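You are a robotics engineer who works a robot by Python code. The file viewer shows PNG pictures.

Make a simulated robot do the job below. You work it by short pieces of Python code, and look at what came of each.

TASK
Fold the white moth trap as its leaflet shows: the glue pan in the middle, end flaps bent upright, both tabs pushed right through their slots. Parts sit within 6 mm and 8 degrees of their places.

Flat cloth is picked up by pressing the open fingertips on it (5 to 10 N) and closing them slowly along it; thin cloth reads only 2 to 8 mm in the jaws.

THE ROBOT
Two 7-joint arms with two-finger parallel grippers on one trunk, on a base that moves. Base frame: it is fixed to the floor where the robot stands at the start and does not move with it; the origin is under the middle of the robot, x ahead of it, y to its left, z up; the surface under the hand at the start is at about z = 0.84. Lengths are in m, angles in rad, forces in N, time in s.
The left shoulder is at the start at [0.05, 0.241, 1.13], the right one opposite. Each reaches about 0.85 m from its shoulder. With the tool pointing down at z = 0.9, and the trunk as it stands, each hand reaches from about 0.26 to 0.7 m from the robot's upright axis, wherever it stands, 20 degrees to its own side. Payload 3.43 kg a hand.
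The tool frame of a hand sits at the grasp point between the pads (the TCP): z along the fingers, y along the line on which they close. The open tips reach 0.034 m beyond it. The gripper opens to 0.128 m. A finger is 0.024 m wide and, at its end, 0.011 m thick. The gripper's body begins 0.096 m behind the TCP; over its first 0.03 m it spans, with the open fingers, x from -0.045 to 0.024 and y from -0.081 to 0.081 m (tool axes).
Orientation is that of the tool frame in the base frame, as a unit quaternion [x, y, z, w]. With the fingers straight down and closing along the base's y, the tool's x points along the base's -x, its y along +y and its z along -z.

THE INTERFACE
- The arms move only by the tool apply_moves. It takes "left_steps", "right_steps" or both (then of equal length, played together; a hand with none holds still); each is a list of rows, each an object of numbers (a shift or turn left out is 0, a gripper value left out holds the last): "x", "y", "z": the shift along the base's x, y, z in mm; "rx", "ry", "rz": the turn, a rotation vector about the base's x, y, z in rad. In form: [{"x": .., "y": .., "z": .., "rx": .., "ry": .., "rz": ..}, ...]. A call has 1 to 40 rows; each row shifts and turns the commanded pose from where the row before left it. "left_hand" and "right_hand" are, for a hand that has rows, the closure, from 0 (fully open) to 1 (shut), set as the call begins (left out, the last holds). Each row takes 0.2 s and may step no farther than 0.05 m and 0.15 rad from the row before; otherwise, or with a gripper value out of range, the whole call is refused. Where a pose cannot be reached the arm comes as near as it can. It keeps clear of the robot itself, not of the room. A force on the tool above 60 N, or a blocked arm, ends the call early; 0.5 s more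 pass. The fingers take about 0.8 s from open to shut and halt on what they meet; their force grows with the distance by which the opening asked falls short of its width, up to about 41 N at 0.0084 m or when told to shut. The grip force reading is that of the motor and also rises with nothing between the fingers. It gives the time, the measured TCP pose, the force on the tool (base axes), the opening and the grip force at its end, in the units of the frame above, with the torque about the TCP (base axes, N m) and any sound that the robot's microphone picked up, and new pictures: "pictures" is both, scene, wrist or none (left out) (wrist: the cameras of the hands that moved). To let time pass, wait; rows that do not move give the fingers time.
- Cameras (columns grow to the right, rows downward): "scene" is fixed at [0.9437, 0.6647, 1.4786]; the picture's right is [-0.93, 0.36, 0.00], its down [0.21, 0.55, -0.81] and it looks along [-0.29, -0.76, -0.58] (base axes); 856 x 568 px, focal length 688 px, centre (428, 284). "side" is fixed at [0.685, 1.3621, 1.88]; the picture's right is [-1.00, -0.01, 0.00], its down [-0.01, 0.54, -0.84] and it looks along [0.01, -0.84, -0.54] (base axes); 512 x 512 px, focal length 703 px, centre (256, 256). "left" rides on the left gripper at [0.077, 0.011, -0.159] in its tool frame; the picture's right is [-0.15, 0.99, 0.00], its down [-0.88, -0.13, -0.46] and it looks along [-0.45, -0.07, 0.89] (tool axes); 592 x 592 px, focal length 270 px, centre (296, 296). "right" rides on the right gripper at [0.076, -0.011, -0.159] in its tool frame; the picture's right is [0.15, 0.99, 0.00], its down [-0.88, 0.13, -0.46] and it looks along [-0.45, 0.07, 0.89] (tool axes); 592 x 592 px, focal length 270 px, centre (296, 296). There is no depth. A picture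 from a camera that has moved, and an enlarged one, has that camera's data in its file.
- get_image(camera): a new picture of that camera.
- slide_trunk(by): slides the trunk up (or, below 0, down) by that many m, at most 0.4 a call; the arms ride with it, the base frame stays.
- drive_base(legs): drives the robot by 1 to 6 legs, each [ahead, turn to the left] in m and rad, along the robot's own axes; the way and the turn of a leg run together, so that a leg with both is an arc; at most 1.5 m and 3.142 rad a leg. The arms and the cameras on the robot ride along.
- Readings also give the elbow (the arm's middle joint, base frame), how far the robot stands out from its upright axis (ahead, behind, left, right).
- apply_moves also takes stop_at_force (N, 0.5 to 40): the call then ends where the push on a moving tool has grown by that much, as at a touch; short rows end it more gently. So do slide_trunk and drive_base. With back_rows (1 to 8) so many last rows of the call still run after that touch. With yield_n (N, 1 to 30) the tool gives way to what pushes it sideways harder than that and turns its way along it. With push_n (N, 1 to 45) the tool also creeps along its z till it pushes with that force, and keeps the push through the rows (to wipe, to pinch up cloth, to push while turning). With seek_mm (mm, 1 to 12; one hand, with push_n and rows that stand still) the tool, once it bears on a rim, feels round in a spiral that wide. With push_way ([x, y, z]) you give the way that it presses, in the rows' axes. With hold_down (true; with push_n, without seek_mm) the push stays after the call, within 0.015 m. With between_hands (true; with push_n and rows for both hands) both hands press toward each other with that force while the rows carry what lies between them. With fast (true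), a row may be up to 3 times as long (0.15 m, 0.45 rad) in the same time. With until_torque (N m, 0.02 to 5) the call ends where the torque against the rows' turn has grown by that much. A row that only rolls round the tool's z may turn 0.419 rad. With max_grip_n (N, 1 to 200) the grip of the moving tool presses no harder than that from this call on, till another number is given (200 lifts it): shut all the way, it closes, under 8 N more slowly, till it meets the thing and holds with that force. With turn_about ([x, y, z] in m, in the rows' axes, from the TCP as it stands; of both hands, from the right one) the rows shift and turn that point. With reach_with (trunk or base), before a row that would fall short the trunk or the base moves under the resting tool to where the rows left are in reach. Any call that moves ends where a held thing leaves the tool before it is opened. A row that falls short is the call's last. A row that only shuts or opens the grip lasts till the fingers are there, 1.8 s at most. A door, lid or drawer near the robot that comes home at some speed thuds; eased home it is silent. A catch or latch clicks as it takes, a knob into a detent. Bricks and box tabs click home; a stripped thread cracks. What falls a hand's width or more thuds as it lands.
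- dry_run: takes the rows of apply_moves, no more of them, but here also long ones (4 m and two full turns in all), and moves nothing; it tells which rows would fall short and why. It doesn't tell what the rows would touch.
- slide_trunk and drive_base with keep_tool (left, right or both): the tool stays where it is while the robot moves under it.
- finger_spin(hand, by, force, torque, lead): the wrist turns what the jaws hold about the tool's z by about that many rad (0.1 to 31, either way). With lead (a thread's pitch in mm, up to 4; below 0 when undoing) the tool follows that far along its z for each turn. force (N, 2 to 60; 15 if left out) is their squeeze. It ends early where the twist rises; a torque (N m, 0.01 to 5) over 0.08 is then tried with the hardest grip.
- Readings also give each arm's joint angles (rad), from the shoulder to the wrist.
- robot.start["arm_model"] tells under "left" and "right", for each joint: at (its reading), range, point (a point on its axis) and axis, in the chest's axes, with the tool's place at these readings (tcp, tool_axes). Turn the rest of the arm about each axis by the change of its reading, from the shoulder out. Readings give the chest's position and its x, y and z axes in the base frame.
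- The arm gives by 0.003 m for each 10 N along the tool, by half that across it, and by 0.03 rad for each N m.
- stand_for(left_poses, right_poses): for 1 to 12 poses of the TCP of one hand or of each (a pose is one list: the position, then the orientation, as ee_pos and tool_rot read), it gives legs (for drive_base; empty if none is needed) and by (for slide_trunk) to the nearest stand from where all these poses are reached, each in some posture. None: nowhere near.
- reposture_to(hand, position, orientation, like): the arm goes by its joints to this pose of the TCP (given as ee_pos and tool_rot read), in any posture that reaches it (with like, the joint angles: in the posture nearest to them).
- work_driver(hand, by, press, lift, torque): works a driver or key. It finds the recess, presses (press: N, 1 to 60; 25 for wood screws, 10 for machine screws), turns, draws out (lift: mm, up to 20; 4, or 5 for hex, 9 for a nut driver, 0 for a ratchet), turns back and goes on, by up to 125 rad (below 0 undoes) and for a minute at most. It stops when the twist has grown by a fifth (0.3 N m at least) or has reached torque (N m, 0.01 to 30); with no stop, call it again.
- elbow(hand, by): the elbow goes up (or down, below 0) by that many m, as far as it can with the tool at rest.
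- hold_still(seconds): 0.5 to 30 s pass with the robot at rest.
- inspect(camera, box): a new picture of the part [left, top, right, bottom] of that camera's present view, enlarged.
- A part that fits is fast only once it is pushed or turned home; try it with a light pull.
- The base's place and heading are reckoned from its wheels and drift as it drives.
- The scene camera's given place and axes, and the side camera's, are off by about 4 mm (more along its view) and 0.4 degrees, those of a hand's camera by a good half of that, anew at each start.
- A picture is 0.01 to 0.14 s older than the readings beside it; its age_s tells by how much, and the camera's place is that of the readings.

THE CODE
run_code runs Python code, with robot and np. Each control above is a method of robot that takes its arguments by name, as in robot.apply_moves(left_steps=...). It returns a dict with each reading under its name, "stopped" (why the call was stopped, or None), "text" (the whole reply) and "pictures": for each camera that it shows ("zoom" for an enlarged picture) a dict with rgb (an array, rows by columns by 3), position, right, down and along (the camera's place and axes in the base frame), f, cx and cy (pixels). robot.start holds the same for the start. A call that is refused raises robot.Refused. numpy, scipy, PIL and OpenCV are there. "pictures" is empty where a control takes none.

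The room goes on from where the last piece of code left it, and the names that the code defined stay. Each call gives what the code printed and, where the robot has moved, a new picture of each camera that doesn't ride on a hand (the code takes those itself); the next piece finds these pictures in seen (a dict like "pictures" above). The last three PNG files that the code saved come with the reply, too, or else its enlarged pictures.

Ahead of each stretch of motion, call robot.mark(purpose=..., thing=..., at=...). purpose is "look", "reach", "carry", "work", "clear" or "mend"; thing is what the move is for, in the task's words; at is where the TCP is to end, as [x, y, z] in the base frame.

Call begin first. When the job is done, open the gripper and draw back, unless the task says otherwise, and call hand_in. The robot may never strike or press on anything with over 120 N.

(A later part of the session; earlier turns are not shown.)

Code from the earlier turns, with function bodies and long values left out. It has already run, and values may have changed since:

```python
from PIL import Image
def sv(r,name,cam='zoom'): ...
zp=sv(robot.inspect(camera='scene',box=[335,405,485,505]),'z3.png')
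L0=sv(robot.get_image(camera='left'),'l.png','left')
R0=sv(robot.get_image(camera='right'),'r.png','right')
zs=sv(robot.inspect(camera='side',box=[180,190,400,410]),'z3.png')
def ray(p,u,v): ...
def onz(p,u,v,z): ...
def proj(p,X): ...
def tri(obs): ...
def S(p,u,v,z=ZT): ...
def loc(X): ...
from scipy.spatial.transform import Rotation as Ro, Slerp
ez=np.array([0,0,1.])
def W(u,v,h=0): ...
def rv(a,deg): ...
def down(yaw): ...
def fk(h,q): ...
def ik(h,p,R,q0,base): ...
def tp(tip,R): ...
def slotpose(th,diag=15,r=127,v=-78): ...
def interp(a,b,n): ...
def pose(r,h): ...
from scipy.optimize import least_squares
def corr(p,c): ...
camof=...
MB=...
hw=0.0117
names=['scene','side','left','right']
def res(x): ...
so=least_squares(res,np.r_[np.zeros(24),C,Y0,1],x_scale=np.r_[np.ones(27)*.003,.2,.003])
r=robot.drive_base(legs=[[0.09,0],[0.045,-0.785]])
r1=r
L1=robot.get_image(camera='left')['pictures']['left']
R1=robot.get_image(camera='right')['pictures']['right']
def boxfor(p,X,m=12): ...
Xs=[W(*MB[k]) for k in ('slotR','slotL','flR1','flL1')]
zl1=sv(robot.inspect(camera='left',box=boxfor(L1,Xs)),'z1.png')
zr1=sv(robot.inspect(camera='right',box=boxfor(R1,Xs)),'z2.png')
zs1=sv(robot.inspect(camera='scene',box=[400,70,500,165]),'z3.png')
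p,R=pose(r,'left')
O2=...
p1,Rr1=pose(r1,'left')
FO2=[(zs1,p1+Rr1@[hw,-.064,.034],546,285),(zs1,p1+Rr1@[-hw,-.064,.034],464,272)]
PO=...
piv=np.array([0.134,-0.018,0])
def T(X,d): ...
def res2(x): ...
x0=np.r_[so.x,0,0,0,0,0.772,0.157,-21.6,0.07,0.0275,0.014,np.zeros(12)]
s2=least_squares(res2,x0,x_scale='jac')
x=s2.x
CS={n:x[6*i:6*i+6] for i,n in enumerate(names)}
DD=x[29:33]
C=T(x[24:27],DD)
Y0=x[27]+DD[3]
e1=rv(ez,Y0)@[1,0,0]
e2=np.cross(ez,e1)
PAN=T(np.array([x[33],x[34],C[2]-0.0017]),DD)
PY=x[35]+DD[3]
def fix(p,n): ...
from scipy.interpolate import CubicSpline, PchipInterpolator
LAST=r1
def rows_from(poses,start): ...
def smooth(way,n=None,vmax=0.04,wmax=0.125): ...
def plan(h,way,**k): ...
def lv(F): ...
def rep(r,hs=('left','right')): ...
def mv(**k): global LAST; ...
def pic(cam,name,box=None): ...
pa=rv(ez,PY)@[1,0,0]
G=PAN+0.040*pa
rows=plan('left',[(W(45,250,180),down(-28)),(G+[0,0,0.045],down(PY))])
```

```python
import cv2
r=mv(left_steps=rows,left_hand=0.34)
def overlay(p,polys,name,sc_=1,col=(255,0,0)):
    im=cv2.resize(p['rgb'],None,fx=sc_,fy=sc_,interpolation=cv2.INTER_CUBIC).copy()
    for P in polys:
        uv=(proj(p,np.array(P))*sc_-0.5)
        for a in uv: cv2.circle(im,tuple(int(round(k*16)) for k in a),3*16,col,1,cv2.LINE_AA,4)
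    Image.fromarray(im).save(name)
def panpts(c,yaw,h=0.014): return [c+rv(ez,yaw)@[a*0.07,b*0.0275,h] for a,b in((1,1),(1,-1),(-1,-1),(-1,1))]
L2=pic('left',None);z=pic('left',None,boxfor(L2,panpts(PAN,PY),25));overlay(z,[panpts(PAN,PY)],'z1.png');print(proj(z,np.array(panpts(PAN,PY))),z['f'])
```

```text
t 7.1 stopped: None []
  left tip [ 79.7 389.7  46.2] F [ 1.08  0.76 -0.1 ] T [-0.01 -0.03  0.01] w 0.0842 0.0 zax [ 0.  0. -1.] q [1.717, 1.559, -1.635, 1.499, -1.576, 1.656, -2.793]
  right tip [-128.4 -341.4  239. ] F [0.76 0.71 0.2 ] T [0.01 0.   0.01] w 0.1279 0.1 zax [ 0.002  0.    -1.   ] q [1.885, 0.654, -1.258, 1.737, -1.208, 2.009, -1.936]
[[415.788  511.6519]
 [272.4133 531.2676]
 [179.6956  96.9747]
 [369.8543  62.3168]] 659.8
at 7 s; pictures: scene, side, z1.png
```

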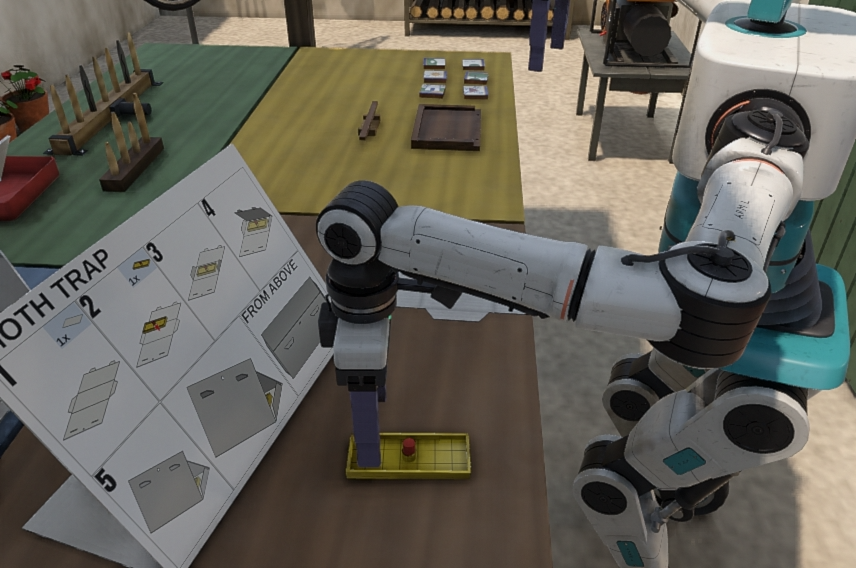

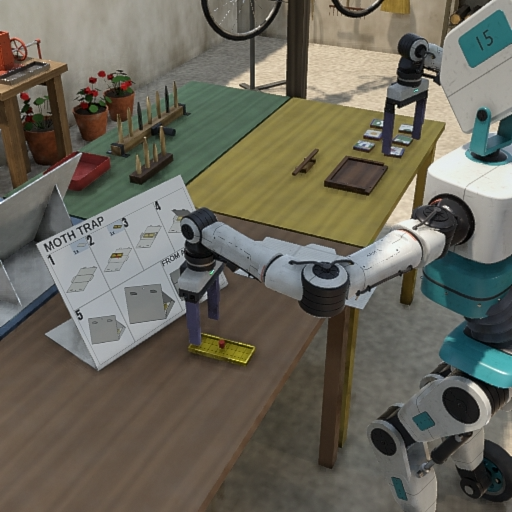

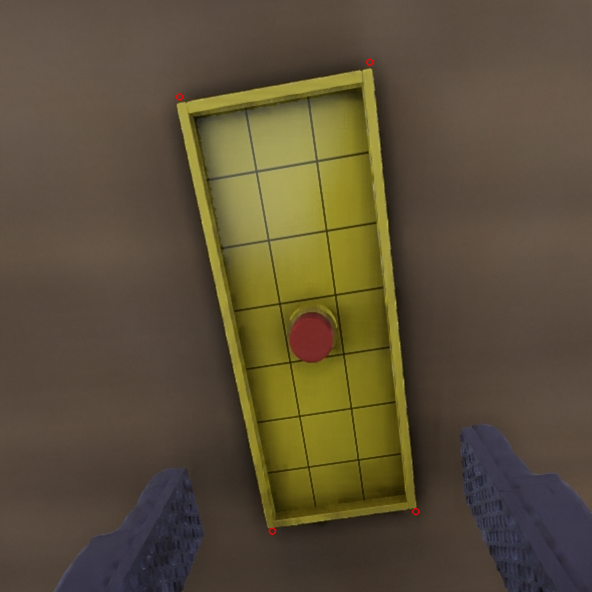

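```python
uv=[(415,506),(268.5,527),(177,103),(373,68)]
for zz in (0.850,0.854,0.858):
    Q=np.array([onz(z,*a,zz) for a in uv]);print(zz,Q.mean(0),np.linalg.norm(Q-np.roll(Q,1,0),axis=1),np.degrees(np.arctan2(*(Q[0]+Q[1]-Q[2]-Q[3])[[1,0]])))
zpf=fix(zp,'scene')
for a,b in zip(uv+[(311,340)],[(66,369),(94,158),(761,163),(772,374),(422,211)]): print(tri([(z,*a),(zpf,*b)]))
print({k:v for k,v in z.items() if k!='rgb'})
```

```text
0.85 [0.773  0.1533 0.85  ] [0.1381 0.0568 0.1386 0.0576] -21.57148155041599
0.854 [0.7725 0.1537 0.854 ] [0.1357 0.0559 0.1362 0.0566] -21.57148155041599
0.858 [0.772  0.1541 0.858 ] [0.1333 0.0549 0.1338 0.0556] -21.571481550416
(array([0.8471, 0.154 , 0.853 ]), [1.1, 1.1])
(array([0.827 , 0.1014, 0.8517]), [0.6, 0.6])
(array([0.6981, 0.1523, 0.8523]), [0.5, 0.5])
(array([0.7192, 0.2051, 0.8549]), [0.6, 0.6])
(array([0.7728, 0.1535, 0.8692]), [0.2, 0.2])
{'position': array([0.7445, 0.1774, 1.0805]), 'right': array([0.4989, 0.8666, 0.0023]), 'down': array([ 0.7715, -0.4453,  0.4544]), 'along': array([ 0.3948, -0.2249, -0.8908]), 'f': 659.8, 'cx': 333.9, 'cy': 545.5, 'age_s': 0.05}
at 7 s; pictures: none, as the robot has not moved
```

```python
PAN=np.array([0.7728,0.1535,0.840]);PY=-21.55;pa=rv(ez,PY)@[1,0,0]
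G=PAN+0.040*pa;G[2]=0.8430+0.034
r=mv(left_steps=plan('left',[(G,down(PY))],n=5))
r=mv(left_steps=[{}],left_hand=1.0,max_grip_n=15)
print(r['text'])
L2=pic('left',None);z=pic('left','z1.png',boxfor(L2,panpts(PAN,PY),25))
z2=pic('scene','z2.png',[335,405,485,505])
```

```text
t 8.4 stopped: None []
  left tip [ 78.9 386.4   2.1] F [0.32 0.49 0.7 ] T [ 0.02 -0.02 -0.01] w 0.0842 0.1 zax [-0.001  0.002 -1.   ] q [1.632, 1.562, -1.684, 1.513, -1.571, 1.52, -2.78]
  right tip [-128.5 -341.3  239. ] F [-0.36 -0.85  0.5 ] T [-0.01  0.   -0.01] w 0.1279 0.1 zax [ 0.002  0.    -1.   ] q [1.885, 0.654, -1.258, 1.737, -1.208, 2.009, -1.936]
t 11.1 stopped: None ['left_mean force: [0.13, -0.07, 0.07]', 'right_mean force: [-0.08, 0.02, -0.09]']
  left tip [ 78.8 386.2   1.9] F [-0.31  0.4  -0.5 ] T [ 0.01 -0.    0.02] w 0.058 12.8 zax [-0.001  0.002 -1.   ] q [1.63, 1.562, -1.686, 1.513, -1.571, 1.52, -2.779]
  right tip [-128.4 -341.4  239. ] F [0.09 0.27 0.  ] T [-0.01  0.    0.03] w 0.1279 0.0 zax [ 0.002  0.    -1.   ] q [1.885, 0.654, -1.258, 1.737, -1.208, 2.009, -1.936]
time_s: 11.1
left_ee_pos: [0.8089, 0.1369, 0.8776]
left_tool_rot: [0.187, 0.982, 0.001, 0.0]
left_wrist_force: [-0.1, 0.5, -0.5]
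left_mean force: [0.13, -0.07, 0.07]
left_ft_torque: [0.01, -0.01, 0.02]
left_grip_width: 0.058
left_grasp_force: 12.8
left_joint angles: [1.63, 1.562, -1.686, 1.513, -1.571, 1.52, -2.779]
left_elbow: [0.5748, 0.3223, 1.1295]
right_ee_pos: [0.3004, -0.4232, 1.1147]
right_tool_rot: [0.383, 0.924, 0.0, 0.001]
right_wrist_force: [0.2, 0.2, 0.0]
right_mean force: [-0.08, 0.02, -0.09]
right_ft_torque: [-0.01, 0.01, 0.03]
right_grip_width: 0.1279
right_grasp_force: 0.0
right_joint angles: [1.885, 0.654, -1.258, 1.737, -1.208, 2.009, -1.936]
right_elbow: [0.0503, -0.5168, 1.2149]
left joints allow a turn about the tool's z of: [0.175, -5.76]
trunk travel left (down, up): [-0.302, 0.099]
robot x, y, heading: [0.1339, -0.0182, -0.783]
stands out: [0.451, 0.28, 0.655, 0.483]
chest position: [0.1326, -0.0164, 1.1288]
chest axes: [[0.7084, -0.7059, 0.0], [0.7059, 0.7084, 0.0], [0.0, 0.0, 1.0]]
at 11 s; pictures: scene, side, z1.png, z2.png
```

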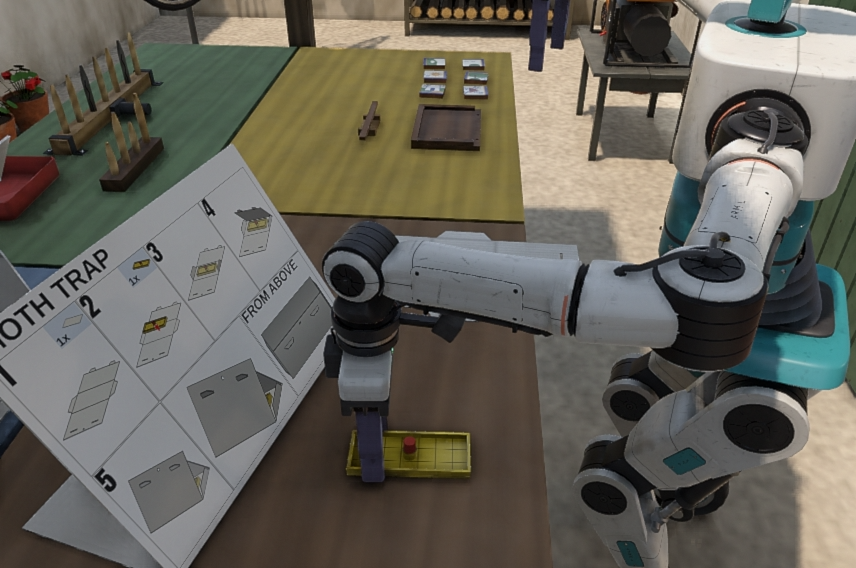

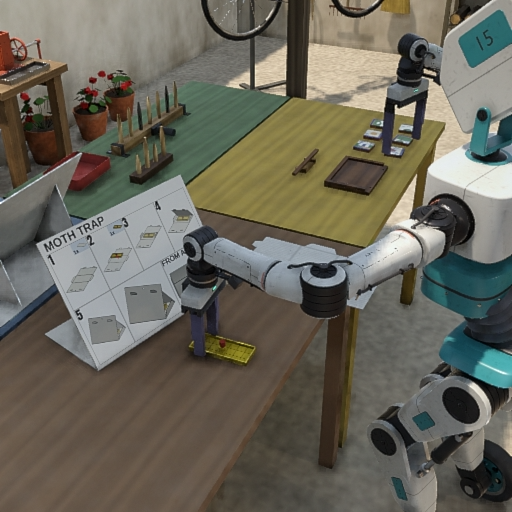

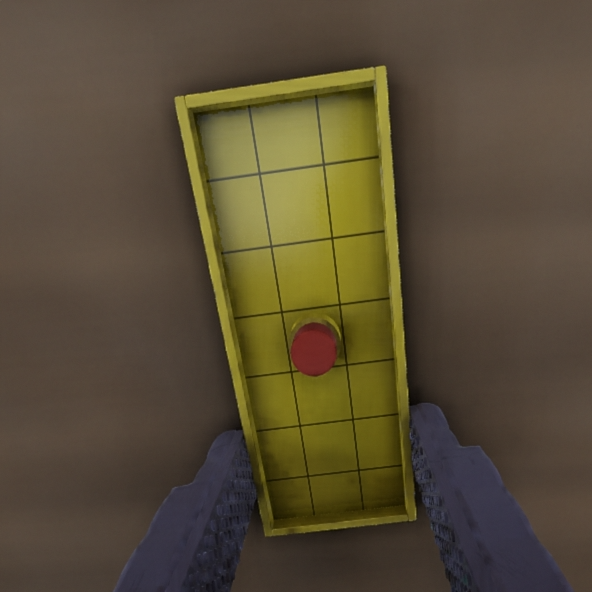

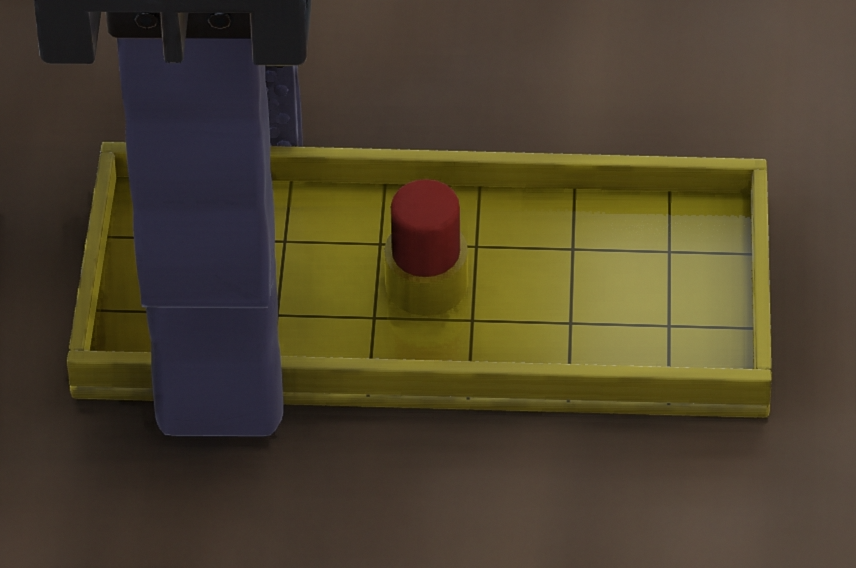

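```python
uv=[(415.5,519),(264.5,535.5),(175,97),(386,66)]
p,R=pose(LAST,'left')
for zz in (0.848,0.850,0.852):
    Q=np.array([onz(z,*a,zz) for a in uv]);print(zz,R.T@(Q.mean(0)-p),np.linalg.norm(Q-np.roll(Q,1,0),axis=1),np.degrees(np.arctan2(*(Q[0]+Q[1]-Q[2]-Q[3])[[1,0]])))
CMD={h:pose(LAST,h) for h in('left','right')}
def advance(h,rows):
    p,R=CMD[h]
    for w in rows:
        p=p+np.array([w.get(k,0) for k in 'xyz'])/1000;R=Ro.from_rotvec([w.get(k,0) for k in('rx','ry','rz')]).as_matrix()@R
    CMD[h]=(p,R)
def plan(h,way,**k): return rows_from(smooth([CMD[h]]+way,**k),CMD[h])
def mv(show=None,**k):
    global LAST
    LAST=robot.apply_moves(**k)
    for h in('left','right'):
        if k.get(h+'_steps'):
            if LAST['stopped'] or k.get('push_n'): CMD[h]=pose(LAST,h)
            else: advance(h,k[h+'_steps'])
    rep(LAST,show or('left','right'));return LAST
robot.mark(purpose='carry',thing='glue pan',at=W(0,40,37.5).tolist())
rl=plan('left',[(p+[0,0,0.02],R),(W(62,345,85),down(PY+8)),(W(8,80,75),down(Y0+80)),(W(0,40,50),down(Y0+90))],n=18)
rr=plan('right',[(W(0,-215,120),down(Y0-90))],n=18)
d=robot.dry_run(left_steps=rl,right_steps=rr)['text'];print(d)
if 'every row' in d:
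    r=mv(left_steps=rl,right_steps=rr,right_hand=1.0)
    L3=pic('left','z1.png');R3=pic('right','z2.png');S3=pic('scene','z3.png',[390,215,530,335])
```

```text
0.848 [0.0384 0.0007 0.0296] [0.1403 0.0584 0.1404 0.0581] -23.019866247991523
0.85 [0.0388 0.0009 0.0276] [0.1389 0.0578 0.139  0.0575] -23.01986624799151
0.852 [0.0392 0.001  0.0256] [0.1374 0.0572 0.1375 0.0569] -23.019866247991526
every row is in reach
t 15.2 stopped: None []
  left tip [-0.6 42.6 14.9] F [-0.22  1.57  0.1 ] T [-0.01 -0.   -0.02] w 0.058 11.8 zax [ 0.001  0.002 -1.   ] q [1.62, 0.97, -1.639, 2.033, -1.56, 1.536, -0.183]
  right tip [   0.1 -214.8   86. ] F [-1.12 -0.22 -0.5 ] T [-0.02 -0.03  0.02] w 0.0 29.0 zax [-0.002  0.001 -1.   ] q [1.831, 0.178, -1.726, 1.358, -1.299, 1.522, -0.74]
at 15 s; pictures: scene, side, z1.png, z2.png, z3.png
```

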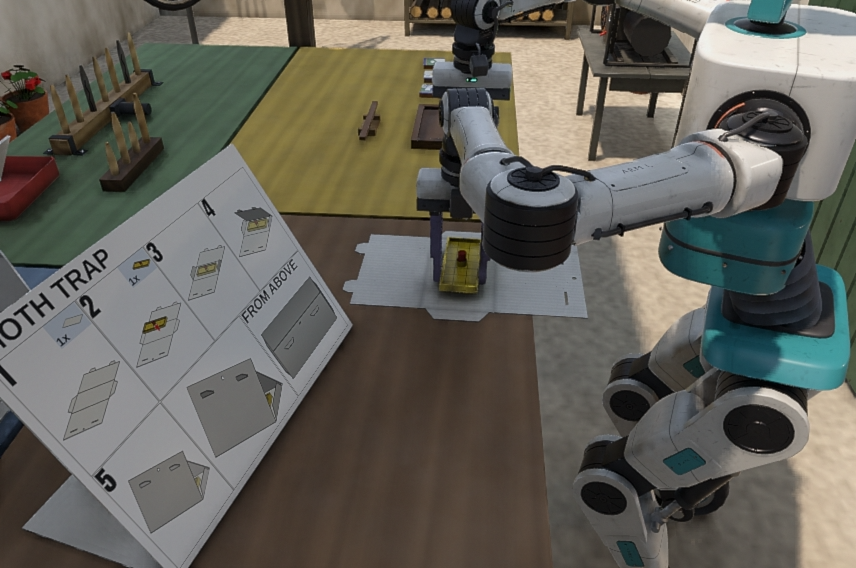

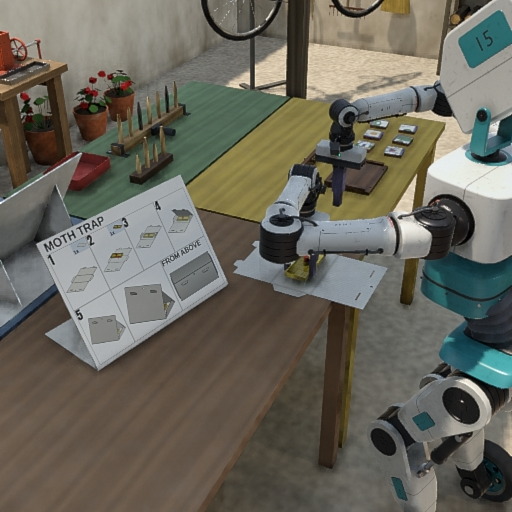

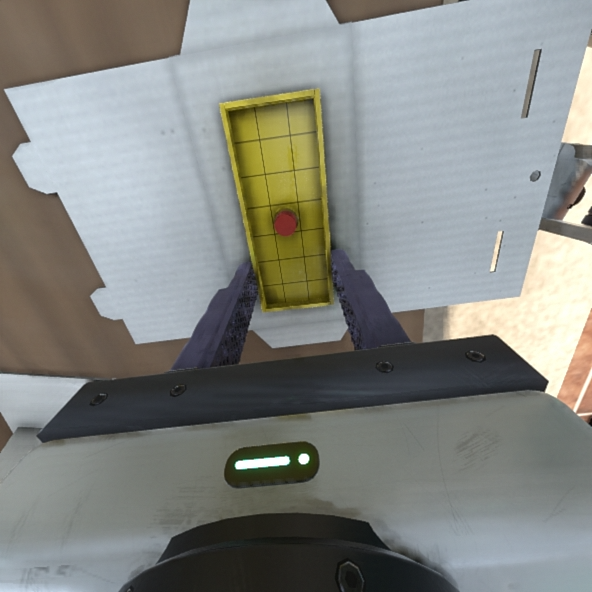

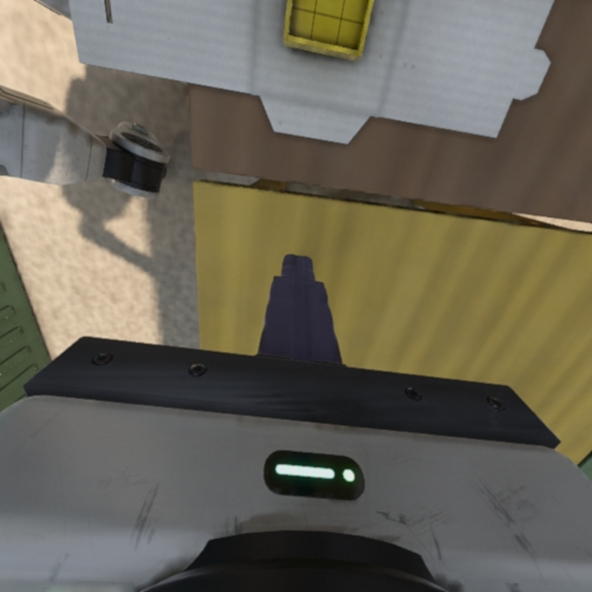

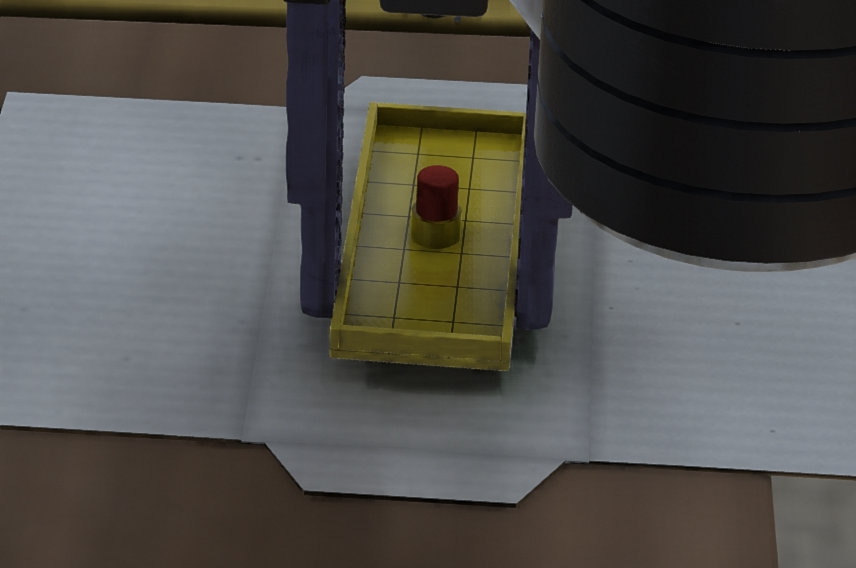

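```python
def subpix(p,uvs,win=4):
    g=cv2.cvtColor(p['rgb'],cv2.COLOR_RGB2GRAY).astype(np.float32)
    c=(np.array(uvs,np.float32)-0.5).reshape(-1,1,2)
    return cv2.cornerSubPix(g,c,(win,win),(-1,-1),(3,40,0.01)).reshape(-1,2)+0.5
for n,a in dict(tabR=(4,89),tabL=(135.5,344),slotL=(520.5,296.5),fR0=(181,55),fR3=(340,22.5),flL1=(272,348),flL2=(342,341)).items():
    print(n,loc(onz(L3,*subpix(L3,[a])[0],C[2])))
print('hole',loc(onz(L3,535,176,C[2])))
for n,a in dict(slotR=(80,63),tabR=(498,137.5),flR2=(274,132),flR1=(348,144)).items():
    print('R',n,loc(onz(R3,*subpix(R3,[a])[0],C[2])))
zr_=C[2]+0.0149+0.0070
print([loc(onz(L3,*a,zr_)) for a in[(219.5,103),(319,88.5),(332.5,303.5),(261.5,311)]])
print([loc(onz(S3,*a,zr_)) for a in[(370,102.5),(330,331),(512,341)]],[loc(onz(S3,*a,C[2])) for a in[(304,490),(516,502),(361,76)]])
```

```text
tabR [163.3 -96.2   0. ]
tabL [163.  103.2   0. ]
slotL [-190.   102.4    0. ]
fR0 [ 48.7 -96.5   0. ]
fR3 [-46.3 -96.4   0. ]
flL1 [ 34.  126.9   0. ]
flL2 [-31.7 126.6   0. ]
hole [-178.1    3.1    0. ]
R slotR [-191.7  -98.5    0. ]
R tabR [163.2 -99.3   0. ]
R flR2 [ -32.3 -123.     0. ]
R flR1 [  33.7 -123.1    0. ]
[array([ 27.3, -66.2,  21.9]), array([-29.6, -64.8,  21.9]), array([-25.9,  73.3,  21.9]), array([31.1, 72. , 21.9])]
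[array([ 26.7, -70.4,  21.9]), array([29.8, 68.9, 21.9]), array([-28.4,  68.7,  21.9])] [array([ 33.2, 123.5,   0. ]), array([-32.5, 123. ,   0. ]), array([  33.3, -123.9,    0. ])]
at 15 s; pictures: none, as the robot has not moved
```

```python
g=robot.get_image(camera='left');print(g['text'])
HC={}
for h,P0 in(('left',L0),('right',R0)):
    p,R=pose(robot.start,h);A=np.c_[P0['right'],P0['down'],P0['along']];HC[h]=(R.T@(P0['position']-p),R.T@A)
def now(h):
    P0=robot.get_image(camera=h)['pictures'][h];A=np.c_[P0['right'],P0['down'],P0['along']]
    R=Ro.from_matrix(A@HC[h][1].T).as_matrix();return P0['position']-R@HC[h][0],R
def tip(pr): return loc(pr[0]+0.034*pr[1][:,2])
print(HC['left'][0],[(tip(now(h)),tip(CMD[h])) for h in('left','right')])
```

```text
taken
[ 0.0761  0.0131 -0.1586] [(array([ 1. , 43.5, 16.1]), array([ 0., 40., 16.])), (array([   0.9, -215.3,   86.5]), array([   0., -215.,   86.]))]
at 15 s; pictures: none, as the robot has not moved
```

```python
p,R=CMD['left'];pc=W(-0.4,0,0);Q=rv(ez,1.4)
t=W(0,0,0)+Q@(p-pc);t[2]=C[2]+0.0033+0.034
r=mv(left_steps=plan('left',[(t,Q@R)],n=5)+[{},{},{}],show=['left'])
print(tip(CMD['left']))
S3=pic('scene','z3.png',[420,260,510,325])
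```

```text
t 17.0 stopped: None ['left_mean force: [0.13, 0.01, 2.44]', 'right_mean force: [0.07, 0.27, -0.15]']
  left tip [-0.6 41.4  4. ] F [-0.35  0.72  2.1 ] T [-0.04  0.11 -0.02] w 0.058 12.6 zax [-0.003  0.002 -1.   ] q [1.597, 0.967, -1.649, 2.03, -1.583, 1.515, -0.157]
[-0.6 40.   3.3]
at 17 s; pictures: scene, side, z3.png
```

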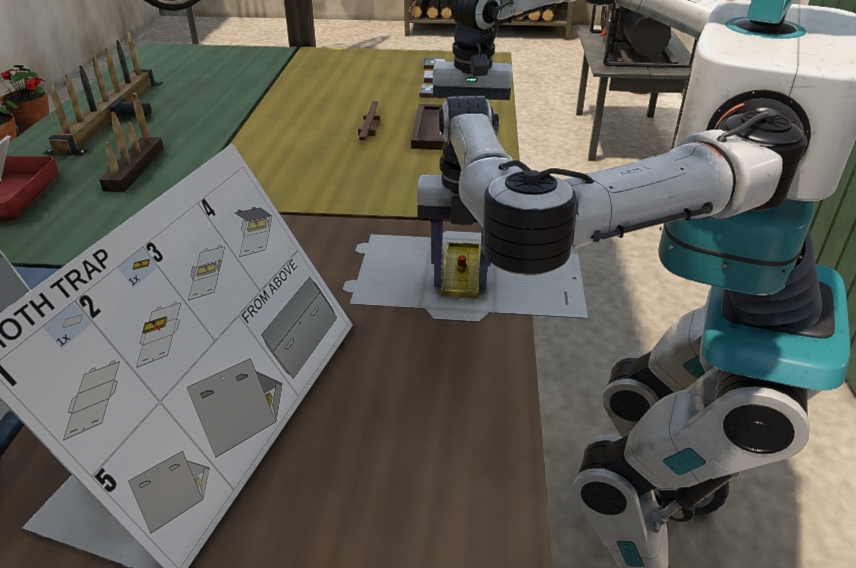

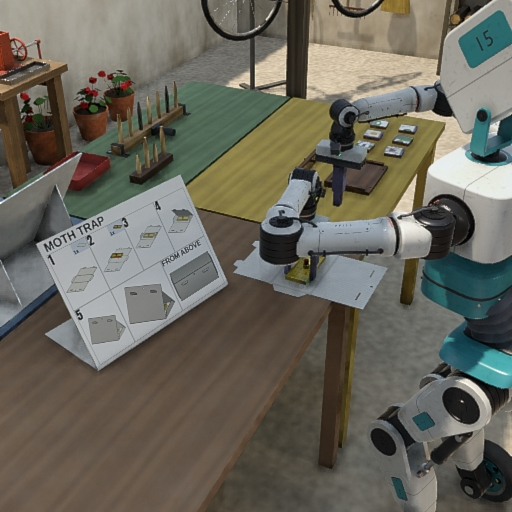

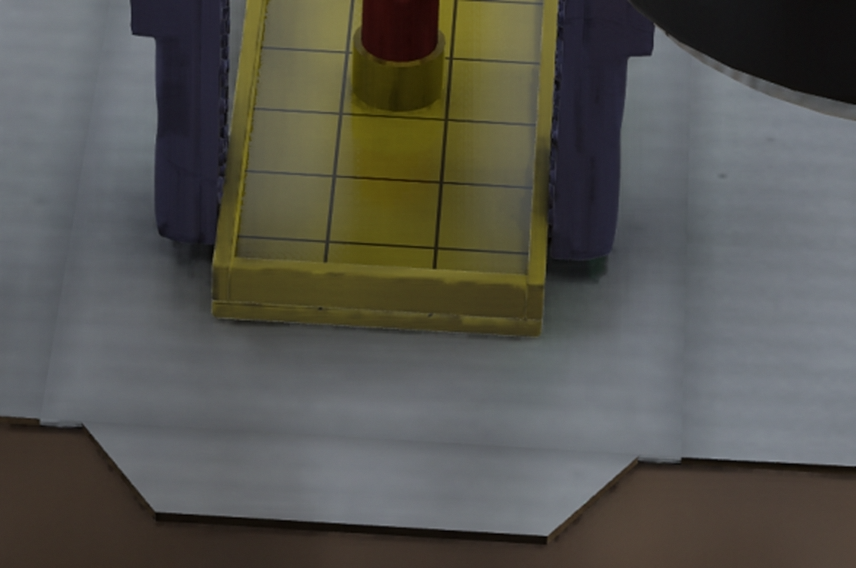

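```python
def ep(X,R,sx): return X-R@np.array([sx*0.012,0,0.034]),R
def edge(pr,sx): return loc(pr[0]+pr[1]@np.array([sx*0.012,0,0.034]))
RLh=rv(e1,-22)@down(Y0+90);RRf=down(Y0-90)
robot.mark(purpose='clear',thing='glue pan',at=CMD['left'][0].tolist())
r=mv(left_steps=[{}],left_hand=0.405,show=['left'])
tl=ep(W(0,50,1.5),RLh,-1);tr=ep(W(0,-128,4),rv(e1,-0.7)@RRf,1)
robot.mark(purpose='reach',thing='right end flap (left hand holds the floor down)',at=tr[0].tolist())
rl=plan('left',[ep(W(0,51,4),rv(e1,-11)@down(Y0+90),-1),tl],n=7);rr=plan('right',[tr],n=7)
d=robot.dry_run(left_steps=rl,right_steps=rr)['text'];print(d)
if 'every row' in d:
    r=mv(left_steps=rl,right_steps=rr)
    r=mv(left_steps=[{}]*3,push_n=18,push_way=[0,0,-1],hold_down=True);print(r['text'])
    R3=pic('right','z2.png',[190,100,430,300]);L3=pic('left','z1.png')
```

```text
t 17.8 stopped: None ['left_mean force: [0.2, 0.24, 1.36]', 'right_mean force: [-0.07, 0.02, -0.24]']
  left tip [-1.6 41.1  1.8] F [ 0.36 -0.05 -0.1 ] T [0. 0. 0.] w 0.0757 0.0 zax [-0.003  0.002 -1.   ] q [1.595, 0.965, -1.651, 2.03, -1.585, 1.513, -0.157]
every row is in reach
t 19.7 stopped: None []
  left tip [ 0.6 40.9  4.8] F [ 0.58 -0.05 -0.2 ] T [-0.03  0.01  0.01] w 0.0757 0.1 zax [ 0.005 -0.377 -0.926] q [1.473, 1.292, -1.573, 2.108, -1.477, 1.154, -0.466]
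  right tip [   0.3 -140.6    1.6] F [-0.22 -0.22 -0.1 ] T [-0.01 -0.    0.01] w 0.0 29.3 zax [-0.    -0.012 -1.   ] q [1.695, -0.028, -1.792, 1.274, -1.389, 1.401, -0.623]
t 20.4 stopped: None ['left_mean force: [0.52, 2.52, 11.83]', 'right_mean force: [0.08, -0.23, -0.06]']
  left tip [ 1.4 40.3  4.6] F [-1.87  2.87 19.8 ] T [0.09 0.38 0.01] w 0.0757 0.4 zax [ 0.002 -0.378 -0.926] q [1.464, 1.292, -1.571, 2.101, -1.473, 1.147, -0.476]
  right tip [  -0.8 -141.5    2.5] F [ 0.13 -0.49  0.3 ] T [ 0.   -0.01 -0.01] w 0.0 29.2 zax [ 0.003 -0.011 -1.   ] q [1.695, -0.026, -1.794, 1.276, -1.389, 1.4, -0.623]
time_s: 20.4
left_ee_pos: [0.5918, -0.1272, 0.8778]
left_tool_rot: [-0.518, 0.833, -0.102, -0.163]
left_wrist_force: [-0.4, 3.4, 19.8]
left_mean force: [0.52, 2.52, 11.83]
left_still pressing with: 18
left_ft_torque: [0.25, 0.3, 0.01]
left_grip_width: 0.0757
left_grasp_force: 0.4
left_joint angles: [1.464, 1.292, -1.571, 2.101, -1.473, 1.147, -0.476]
left_elbow: [0.6201, 0.253, 1.119]
right_ee_pos: [0.5036, -0.3003, 0.8782]
right_tool_rot: [0.849, 0.528, -0.004, 0.004]
right_wrist_force: [-0.1, -0.5, 0.3]
right_mean force: [0.08, -0.23, -0.06]
right_ft_torque: [0.0, -0.01, -0.01]
right_grip_width: 0.0
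right_grasp_force: 29.2
right_joint angles: [1.695, -0.026, -1.794, 1.276, -1.389, 1.4, -0.623]
right_elbow: [0.2359, -0.4188, 1.165]
left joints allow a turn about the tool's z of: [2.443, -3.491]
trunk travel left (down, up): [-0.302, 0.099]
robot x, y, heading: [0.1339, -0.0181, -0.783]
stands out: [0.532, 0.28, 0.596, 0.294]
chest position: [0.1316, -0.0169, 1.1299]
chest axes: [[0.7085, -0.7058, 0.0013], [0.7058, 0.7085, 0.0005], [-0.0013, 0.0006, 1.0]]
at 20 s; pictures: scene, side, z2.png, z1.png
```

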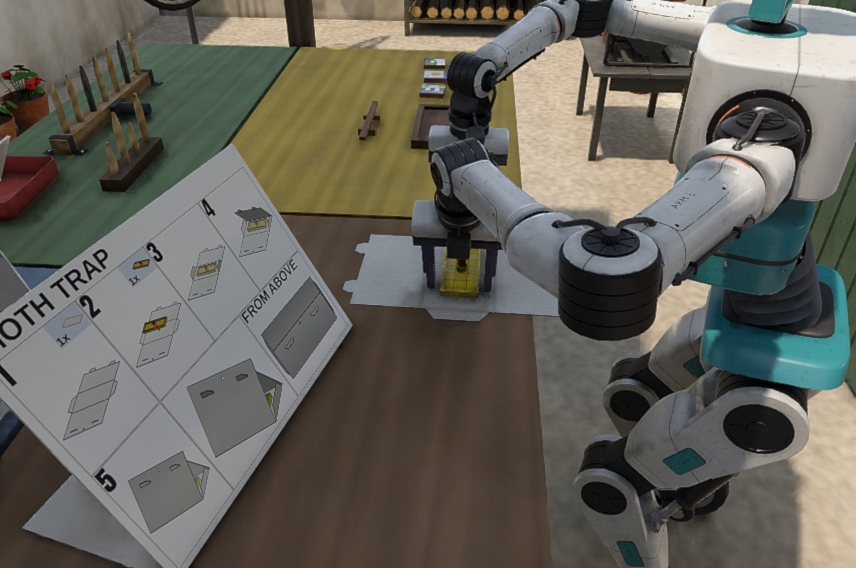

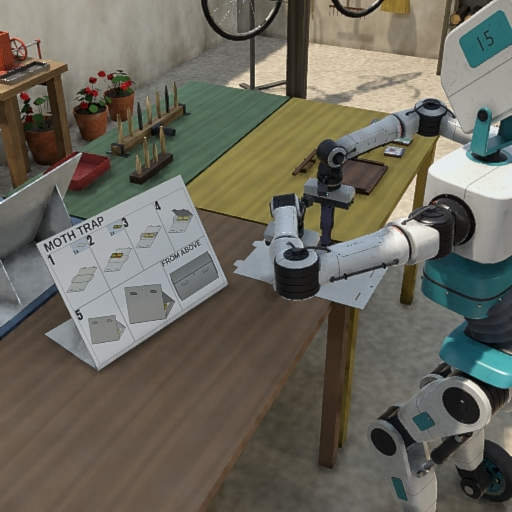

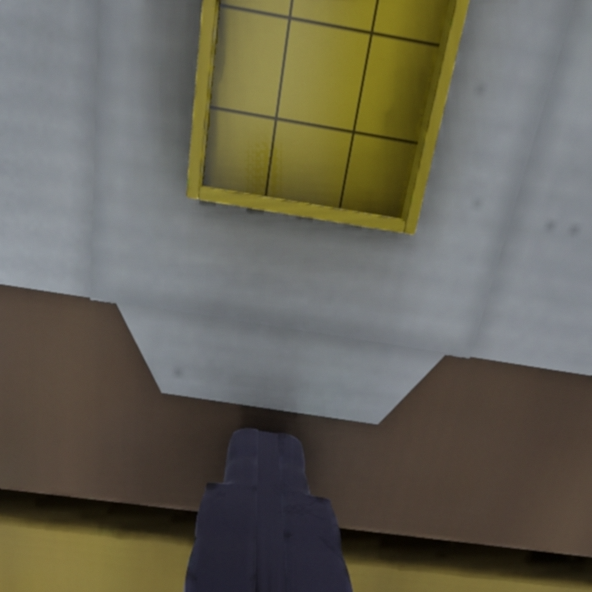

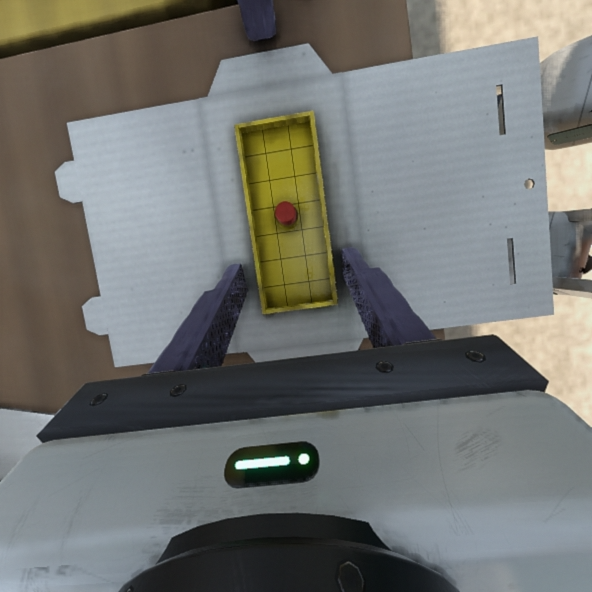

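```python
SC=0.996
MB.update(fR0=(47.8,-100.7),fR3=(-47.8,-100.7),fL0=(47.8,100.7),fL3=(-47.8,100.7))
def BP(k): return W(MB[k][0]*SC,MB[k][1]*SC,0)
def pnp(p,keys,win=4,uvs=None):
    X=np.array([BP(k) for k in keys]);uv=subpix(p,proj(p,X),win) if uvs is None else np.array(uvs)
    f=lambda c:np.r_[((proj(corr(p,c),X)-uv)*270/p['f']/0.4).ravel(),c/np.array([.002]*3+[.002]*3)]
    s=least_squares(f,np.zeros(6),x_scale=.002);print('pnp',s.x*1000,round(s.cost,1));return s.x
cL=pnp(L3,['tabR','tabL','slotR','flR1','flR2','fR0','fR3'])
cR=pnp(R3,['flR1','flR2','fR0','fR3'],8)
zL=corr(pic('left','z1.png',[195,0,345,120]),cL)
p,R=now('right');dR=corr(R3,cR)['position']-R3['position'];print('R edge',edge((p+dR,R),1),edge(CMD['right'],1))
print(proj(zL,p+dR+R@[0.012,0,0.034]))
L3c=corr(L3,cL);print([loc(onz(L3c,*a,C[2]+0.0105)) for a in[(235,125),(314,111),(338,305),(262,315)]])
```

```text
Traceback (most recent call last):
  File "code26", line 9, in <module>
    cL=pnp(L3,['tabR','tabL','slotR','flR1','flR2','fR0','fR3'])
  File "code26", line 6, in pnp
    X=np.array([BP(k) for k in keys]);uv=subpix(p,proj(p,X),win) if uvs is None else np.array(uvs)
                                         ~~~~~~^^^^^^^^^^^^^^^^^
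  File "code22", line 5, in subpix
    return cv2.cornerSubPix(g,c,(win,win),(-1,-1),(3,40,0.01)).reshape(-1,2)+0.5
           ~~~~~~~~~~~~~~~~^^^^^^^^^^^^^^^^^^^^^^^^^^^^^^^^^^^
cv2.error: OpenCV(4.12.0) :-1: error: (-5:Bad argument) in function 'cornerSubPix'
> Overload resolution failed:
>  - Layout of the output array corners is incompatible with cv::Mat
>  - Expected Ptr<cv::UMat> for argument 'corners'
at 20 s; pictures: none, as the robot has not moved
```

```python
def subpix(p,uvs,win=4):
    g=cv2.cvtColor(p['rgb'],cv2.COLOR_RGB2GRAY).astype(np.float32)
    c=np.ascontiguousarray((np.array(uvs,np.float32)-0.5).reshape(-1,1,2))
    return cv2.cornerSubPix(g,c,(win,win),(-1,-1),(3,40,0.01)).reshape(-1,2)+0.5
cL=pnp(L3,['tabR','tabL','slotR','flR1','flR2','fR0','fR3'],5)
cR=pnp(R3,['flR1','flR2','fR0','fR3'],10)
zL=corr(pic('left','z1.png',[195,0,345,120]),cL)
p,R=now('right');dR=corr(R3,cR)['position']-R3['position'];print('R edge',edge((p+dR,R),1),edge(CMD['right'],1))
print(proj(zL,p+dR+R@[0.012,0,0.034]))
L3c=corr(L3,cL);print([loc(onz(L3c,*a,C[2]+0.0105)) for a in[(235,125),(314,111),(338,305),(262,315)]])
```

```text
pnp [ 1.0868 -1.5626 -0.6913 -0.4769  2.2815  1.1594] 4.4
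pnp [ 0.5265  0.6502  1.8141 -0.1782  0.2283 -0.4018] 0.7
R edge [  -0.2 -129.3    4.9] [  -0. -128.    4.]
[265.438  150.8592]
[array([ 27.6, -70.6,  10.5]), array([-30.1, -70.7,  10.5]), array([-30.1,  69.6,  10.5]), array([28.4, 69.8, 10.5])]
at 20 s; pictures: z1.png
```

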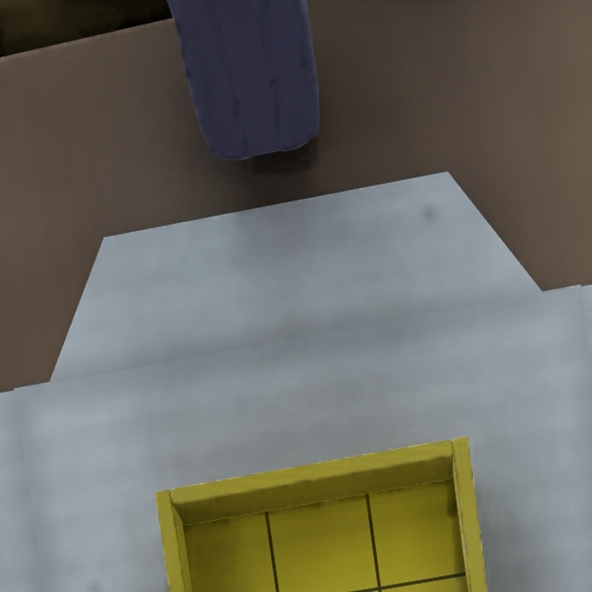

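```python
RRf2=CMD['right'][1]
def go(h,poses,still=0,**k):
    return mv(**{h+'_steps':rows_from(poses,CMD[h])+[{}]*still},**k)
def rep(r,hs=('left','right')):
    keys=set(robot.start.keys())
    ex=[l for l in r['text'].split('\n') if l.split(':')[0] not in keys and 'mean force' not in l and 'joints allow' not in l]
    print('t',r['time_s'],'stopped:',r['stopped'],ex)
    for h in hs:
        p,R=pose(r,h);mf=r.get(h+'_mean force')
        print(' ',h,'tip',tip((p,R)),'cmd',tip(CMD[h]),'F',lv(r[h+'_wrist_force']),'mean',None if mf is None else lv(mf),'T',lv(r[h+'_ft_torque']),'w',r[h+'_grip_width'],r[h+'_grasp_force'],'zax',np.round([R[:,2]@e1,R[:,2]@e2,R[2,2]],3))
robot.mark(purpose='reach',thing='right end flap',at=ep(W(0,-124,-2.3),RRf2,1)[0].tolist())
r=go('right',[ep(W(0,v,h),RRf2,1) for v,h in[(-126.5,1.5),(-125,-0.8),(-124,-2.3)]],still=2)
zL=corr(pic('left','z1.png',[195,0,345,120]),cL);zR=pic('right','z2.png',[240,190,360,290])
```

```text
t 21.5 stopped: None ['left_still pressing with: 18']
  left tip [ 1.5 40.2  4.6] cmd [ 1.4 40.3  4.6] F [-1.51  2.82 17.7 ] mean [-0.97  3.87 18.68] T [0.08 0.33 0.01] w 0.0757 0.4 zax [ 0.002 -0.377 -0.926]
  right tip [  -0.1 -137.8   -1.2] cmd [   0.  -136.    -2.2] F [-0.99 -2.72  3.1 ] mean [-0.57 -2.05  3.86] T [-0.06  0.03  0.  ] w 0.0 29.3 zax [ 0.003 -0.014 -1.   ]
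at 22 s; pictures: scene, side, z1.png, z2.png
```

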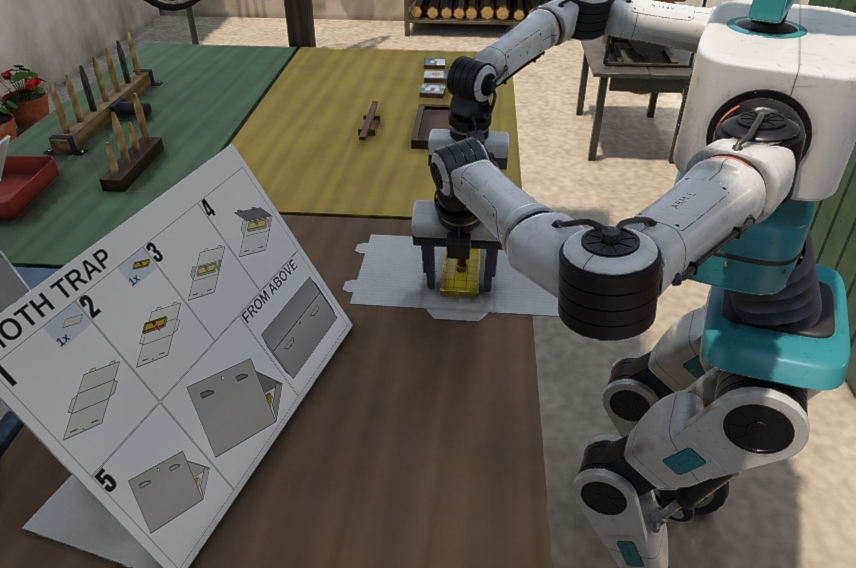

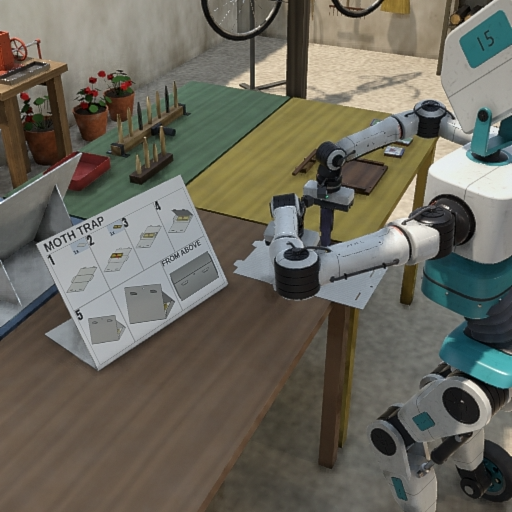

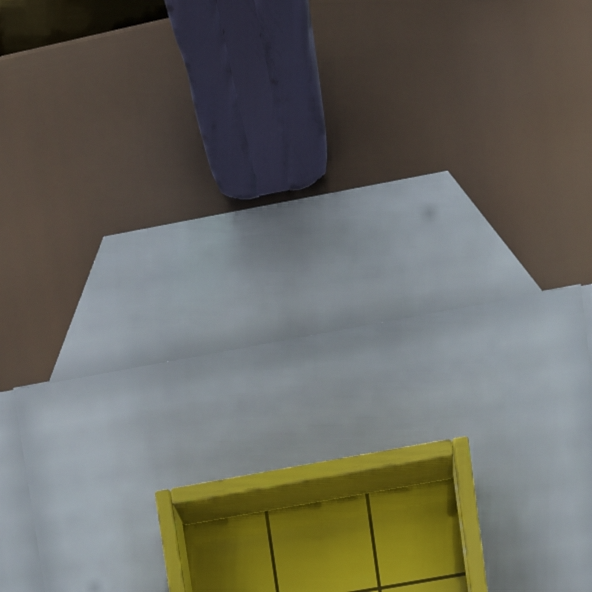

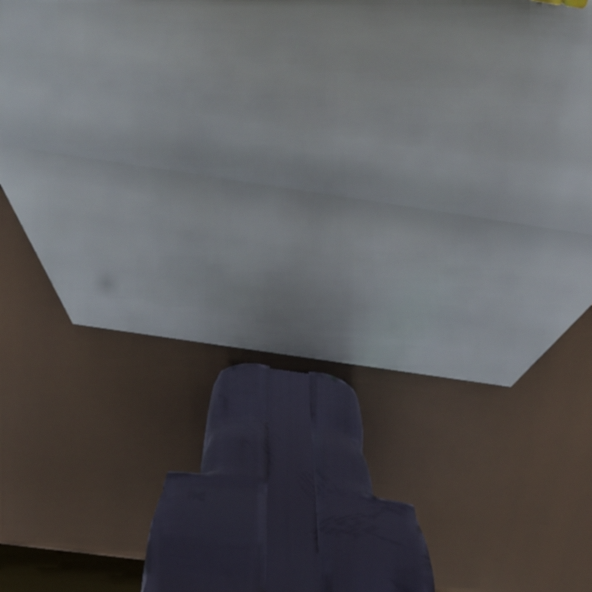

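```python
robot.mark(purpose='work',thing='right end flap',at=ep(W(0,-95,20),RRf2,1)[0].tolist())
r=go('right',[ep(W(0,v,h),RRf2,1) for v,h in[(-122.2,-2.1),(-120.6,-2.0)]],still=2)
zR=pic('right','z2.png',[240,190,360,290])
```

```text
t 22.4 stopped: None ['left_still pressing with: 18']
  left tip [ 1.5 40.1  4.6] cmd [ 1.4 40.3  4.6] F [-0.57  3.85 18.1 ] mean [-1.23  3.11 18.61] T [ 0.1   0.34 -0.01] w 0.0757 0.1 zax [ 0.002 -0.377 -0.926]
  right tip [  -0.9 -135.5   -1.7] cmd [   0.  -132.6   -1.9] F [-0.95 -1.92  3.7 ] mean [-0.36 -3.16  3.89] T [-0.05  0.01  0.01] w 0.0 29.1 zax [ 0.003 -0.014 -1.   ]
at 22 s; pictures: scene, side, z2.png
```

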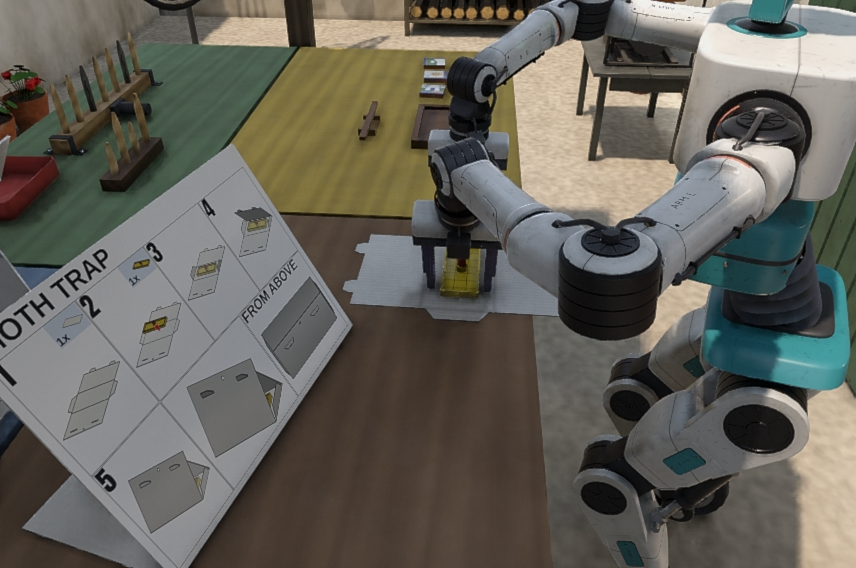

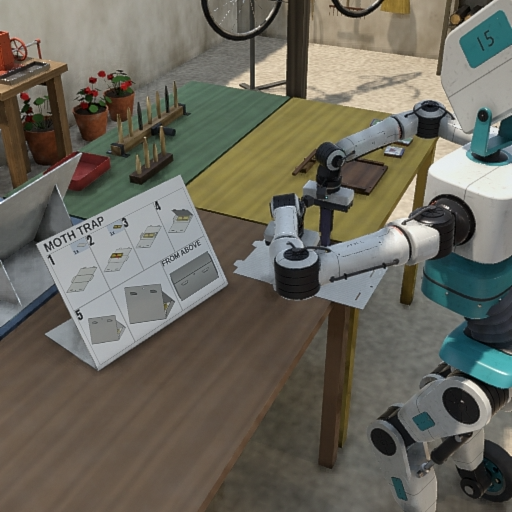

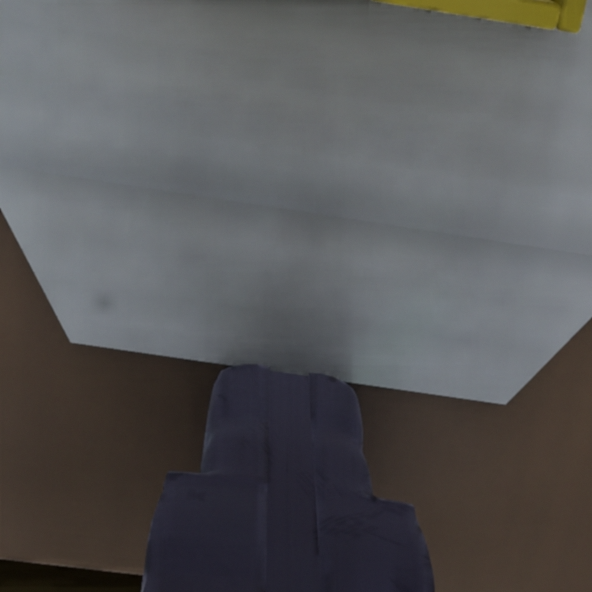

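```python
r=go('right',[ep(W(0,-119.6,-2.0),RRf2,1)],still=2)
zR=pic('right','z2.png',[240,190,360,290])
```

```text
t 23.1 stopped: None ['left_still pressing with: 18']
  left tip [ 1.5 40.1  4.6] cmd [ 1.4 40.3  4.6] F [-0.84  2.6  18.7 ] mean [-1.86  3.6  17.68] T [ 0.1   0.32 -0.02] w 0.0757 0.1 zax [ 0.002 -0.377 -0.926]
  right tip [  -1.  -135.3   -1.6] cmd [   0.  -131.6   -1.9] F [-0.37 -2.64  2.1 ] mean [-0.35 -3.88  2.08] T [-0.08  0.04  0.  ] w 0.0 28.9 zax [ 0.    -0.014 -1.   ]
at 23 s; pictures: scene, side, z2.png
```

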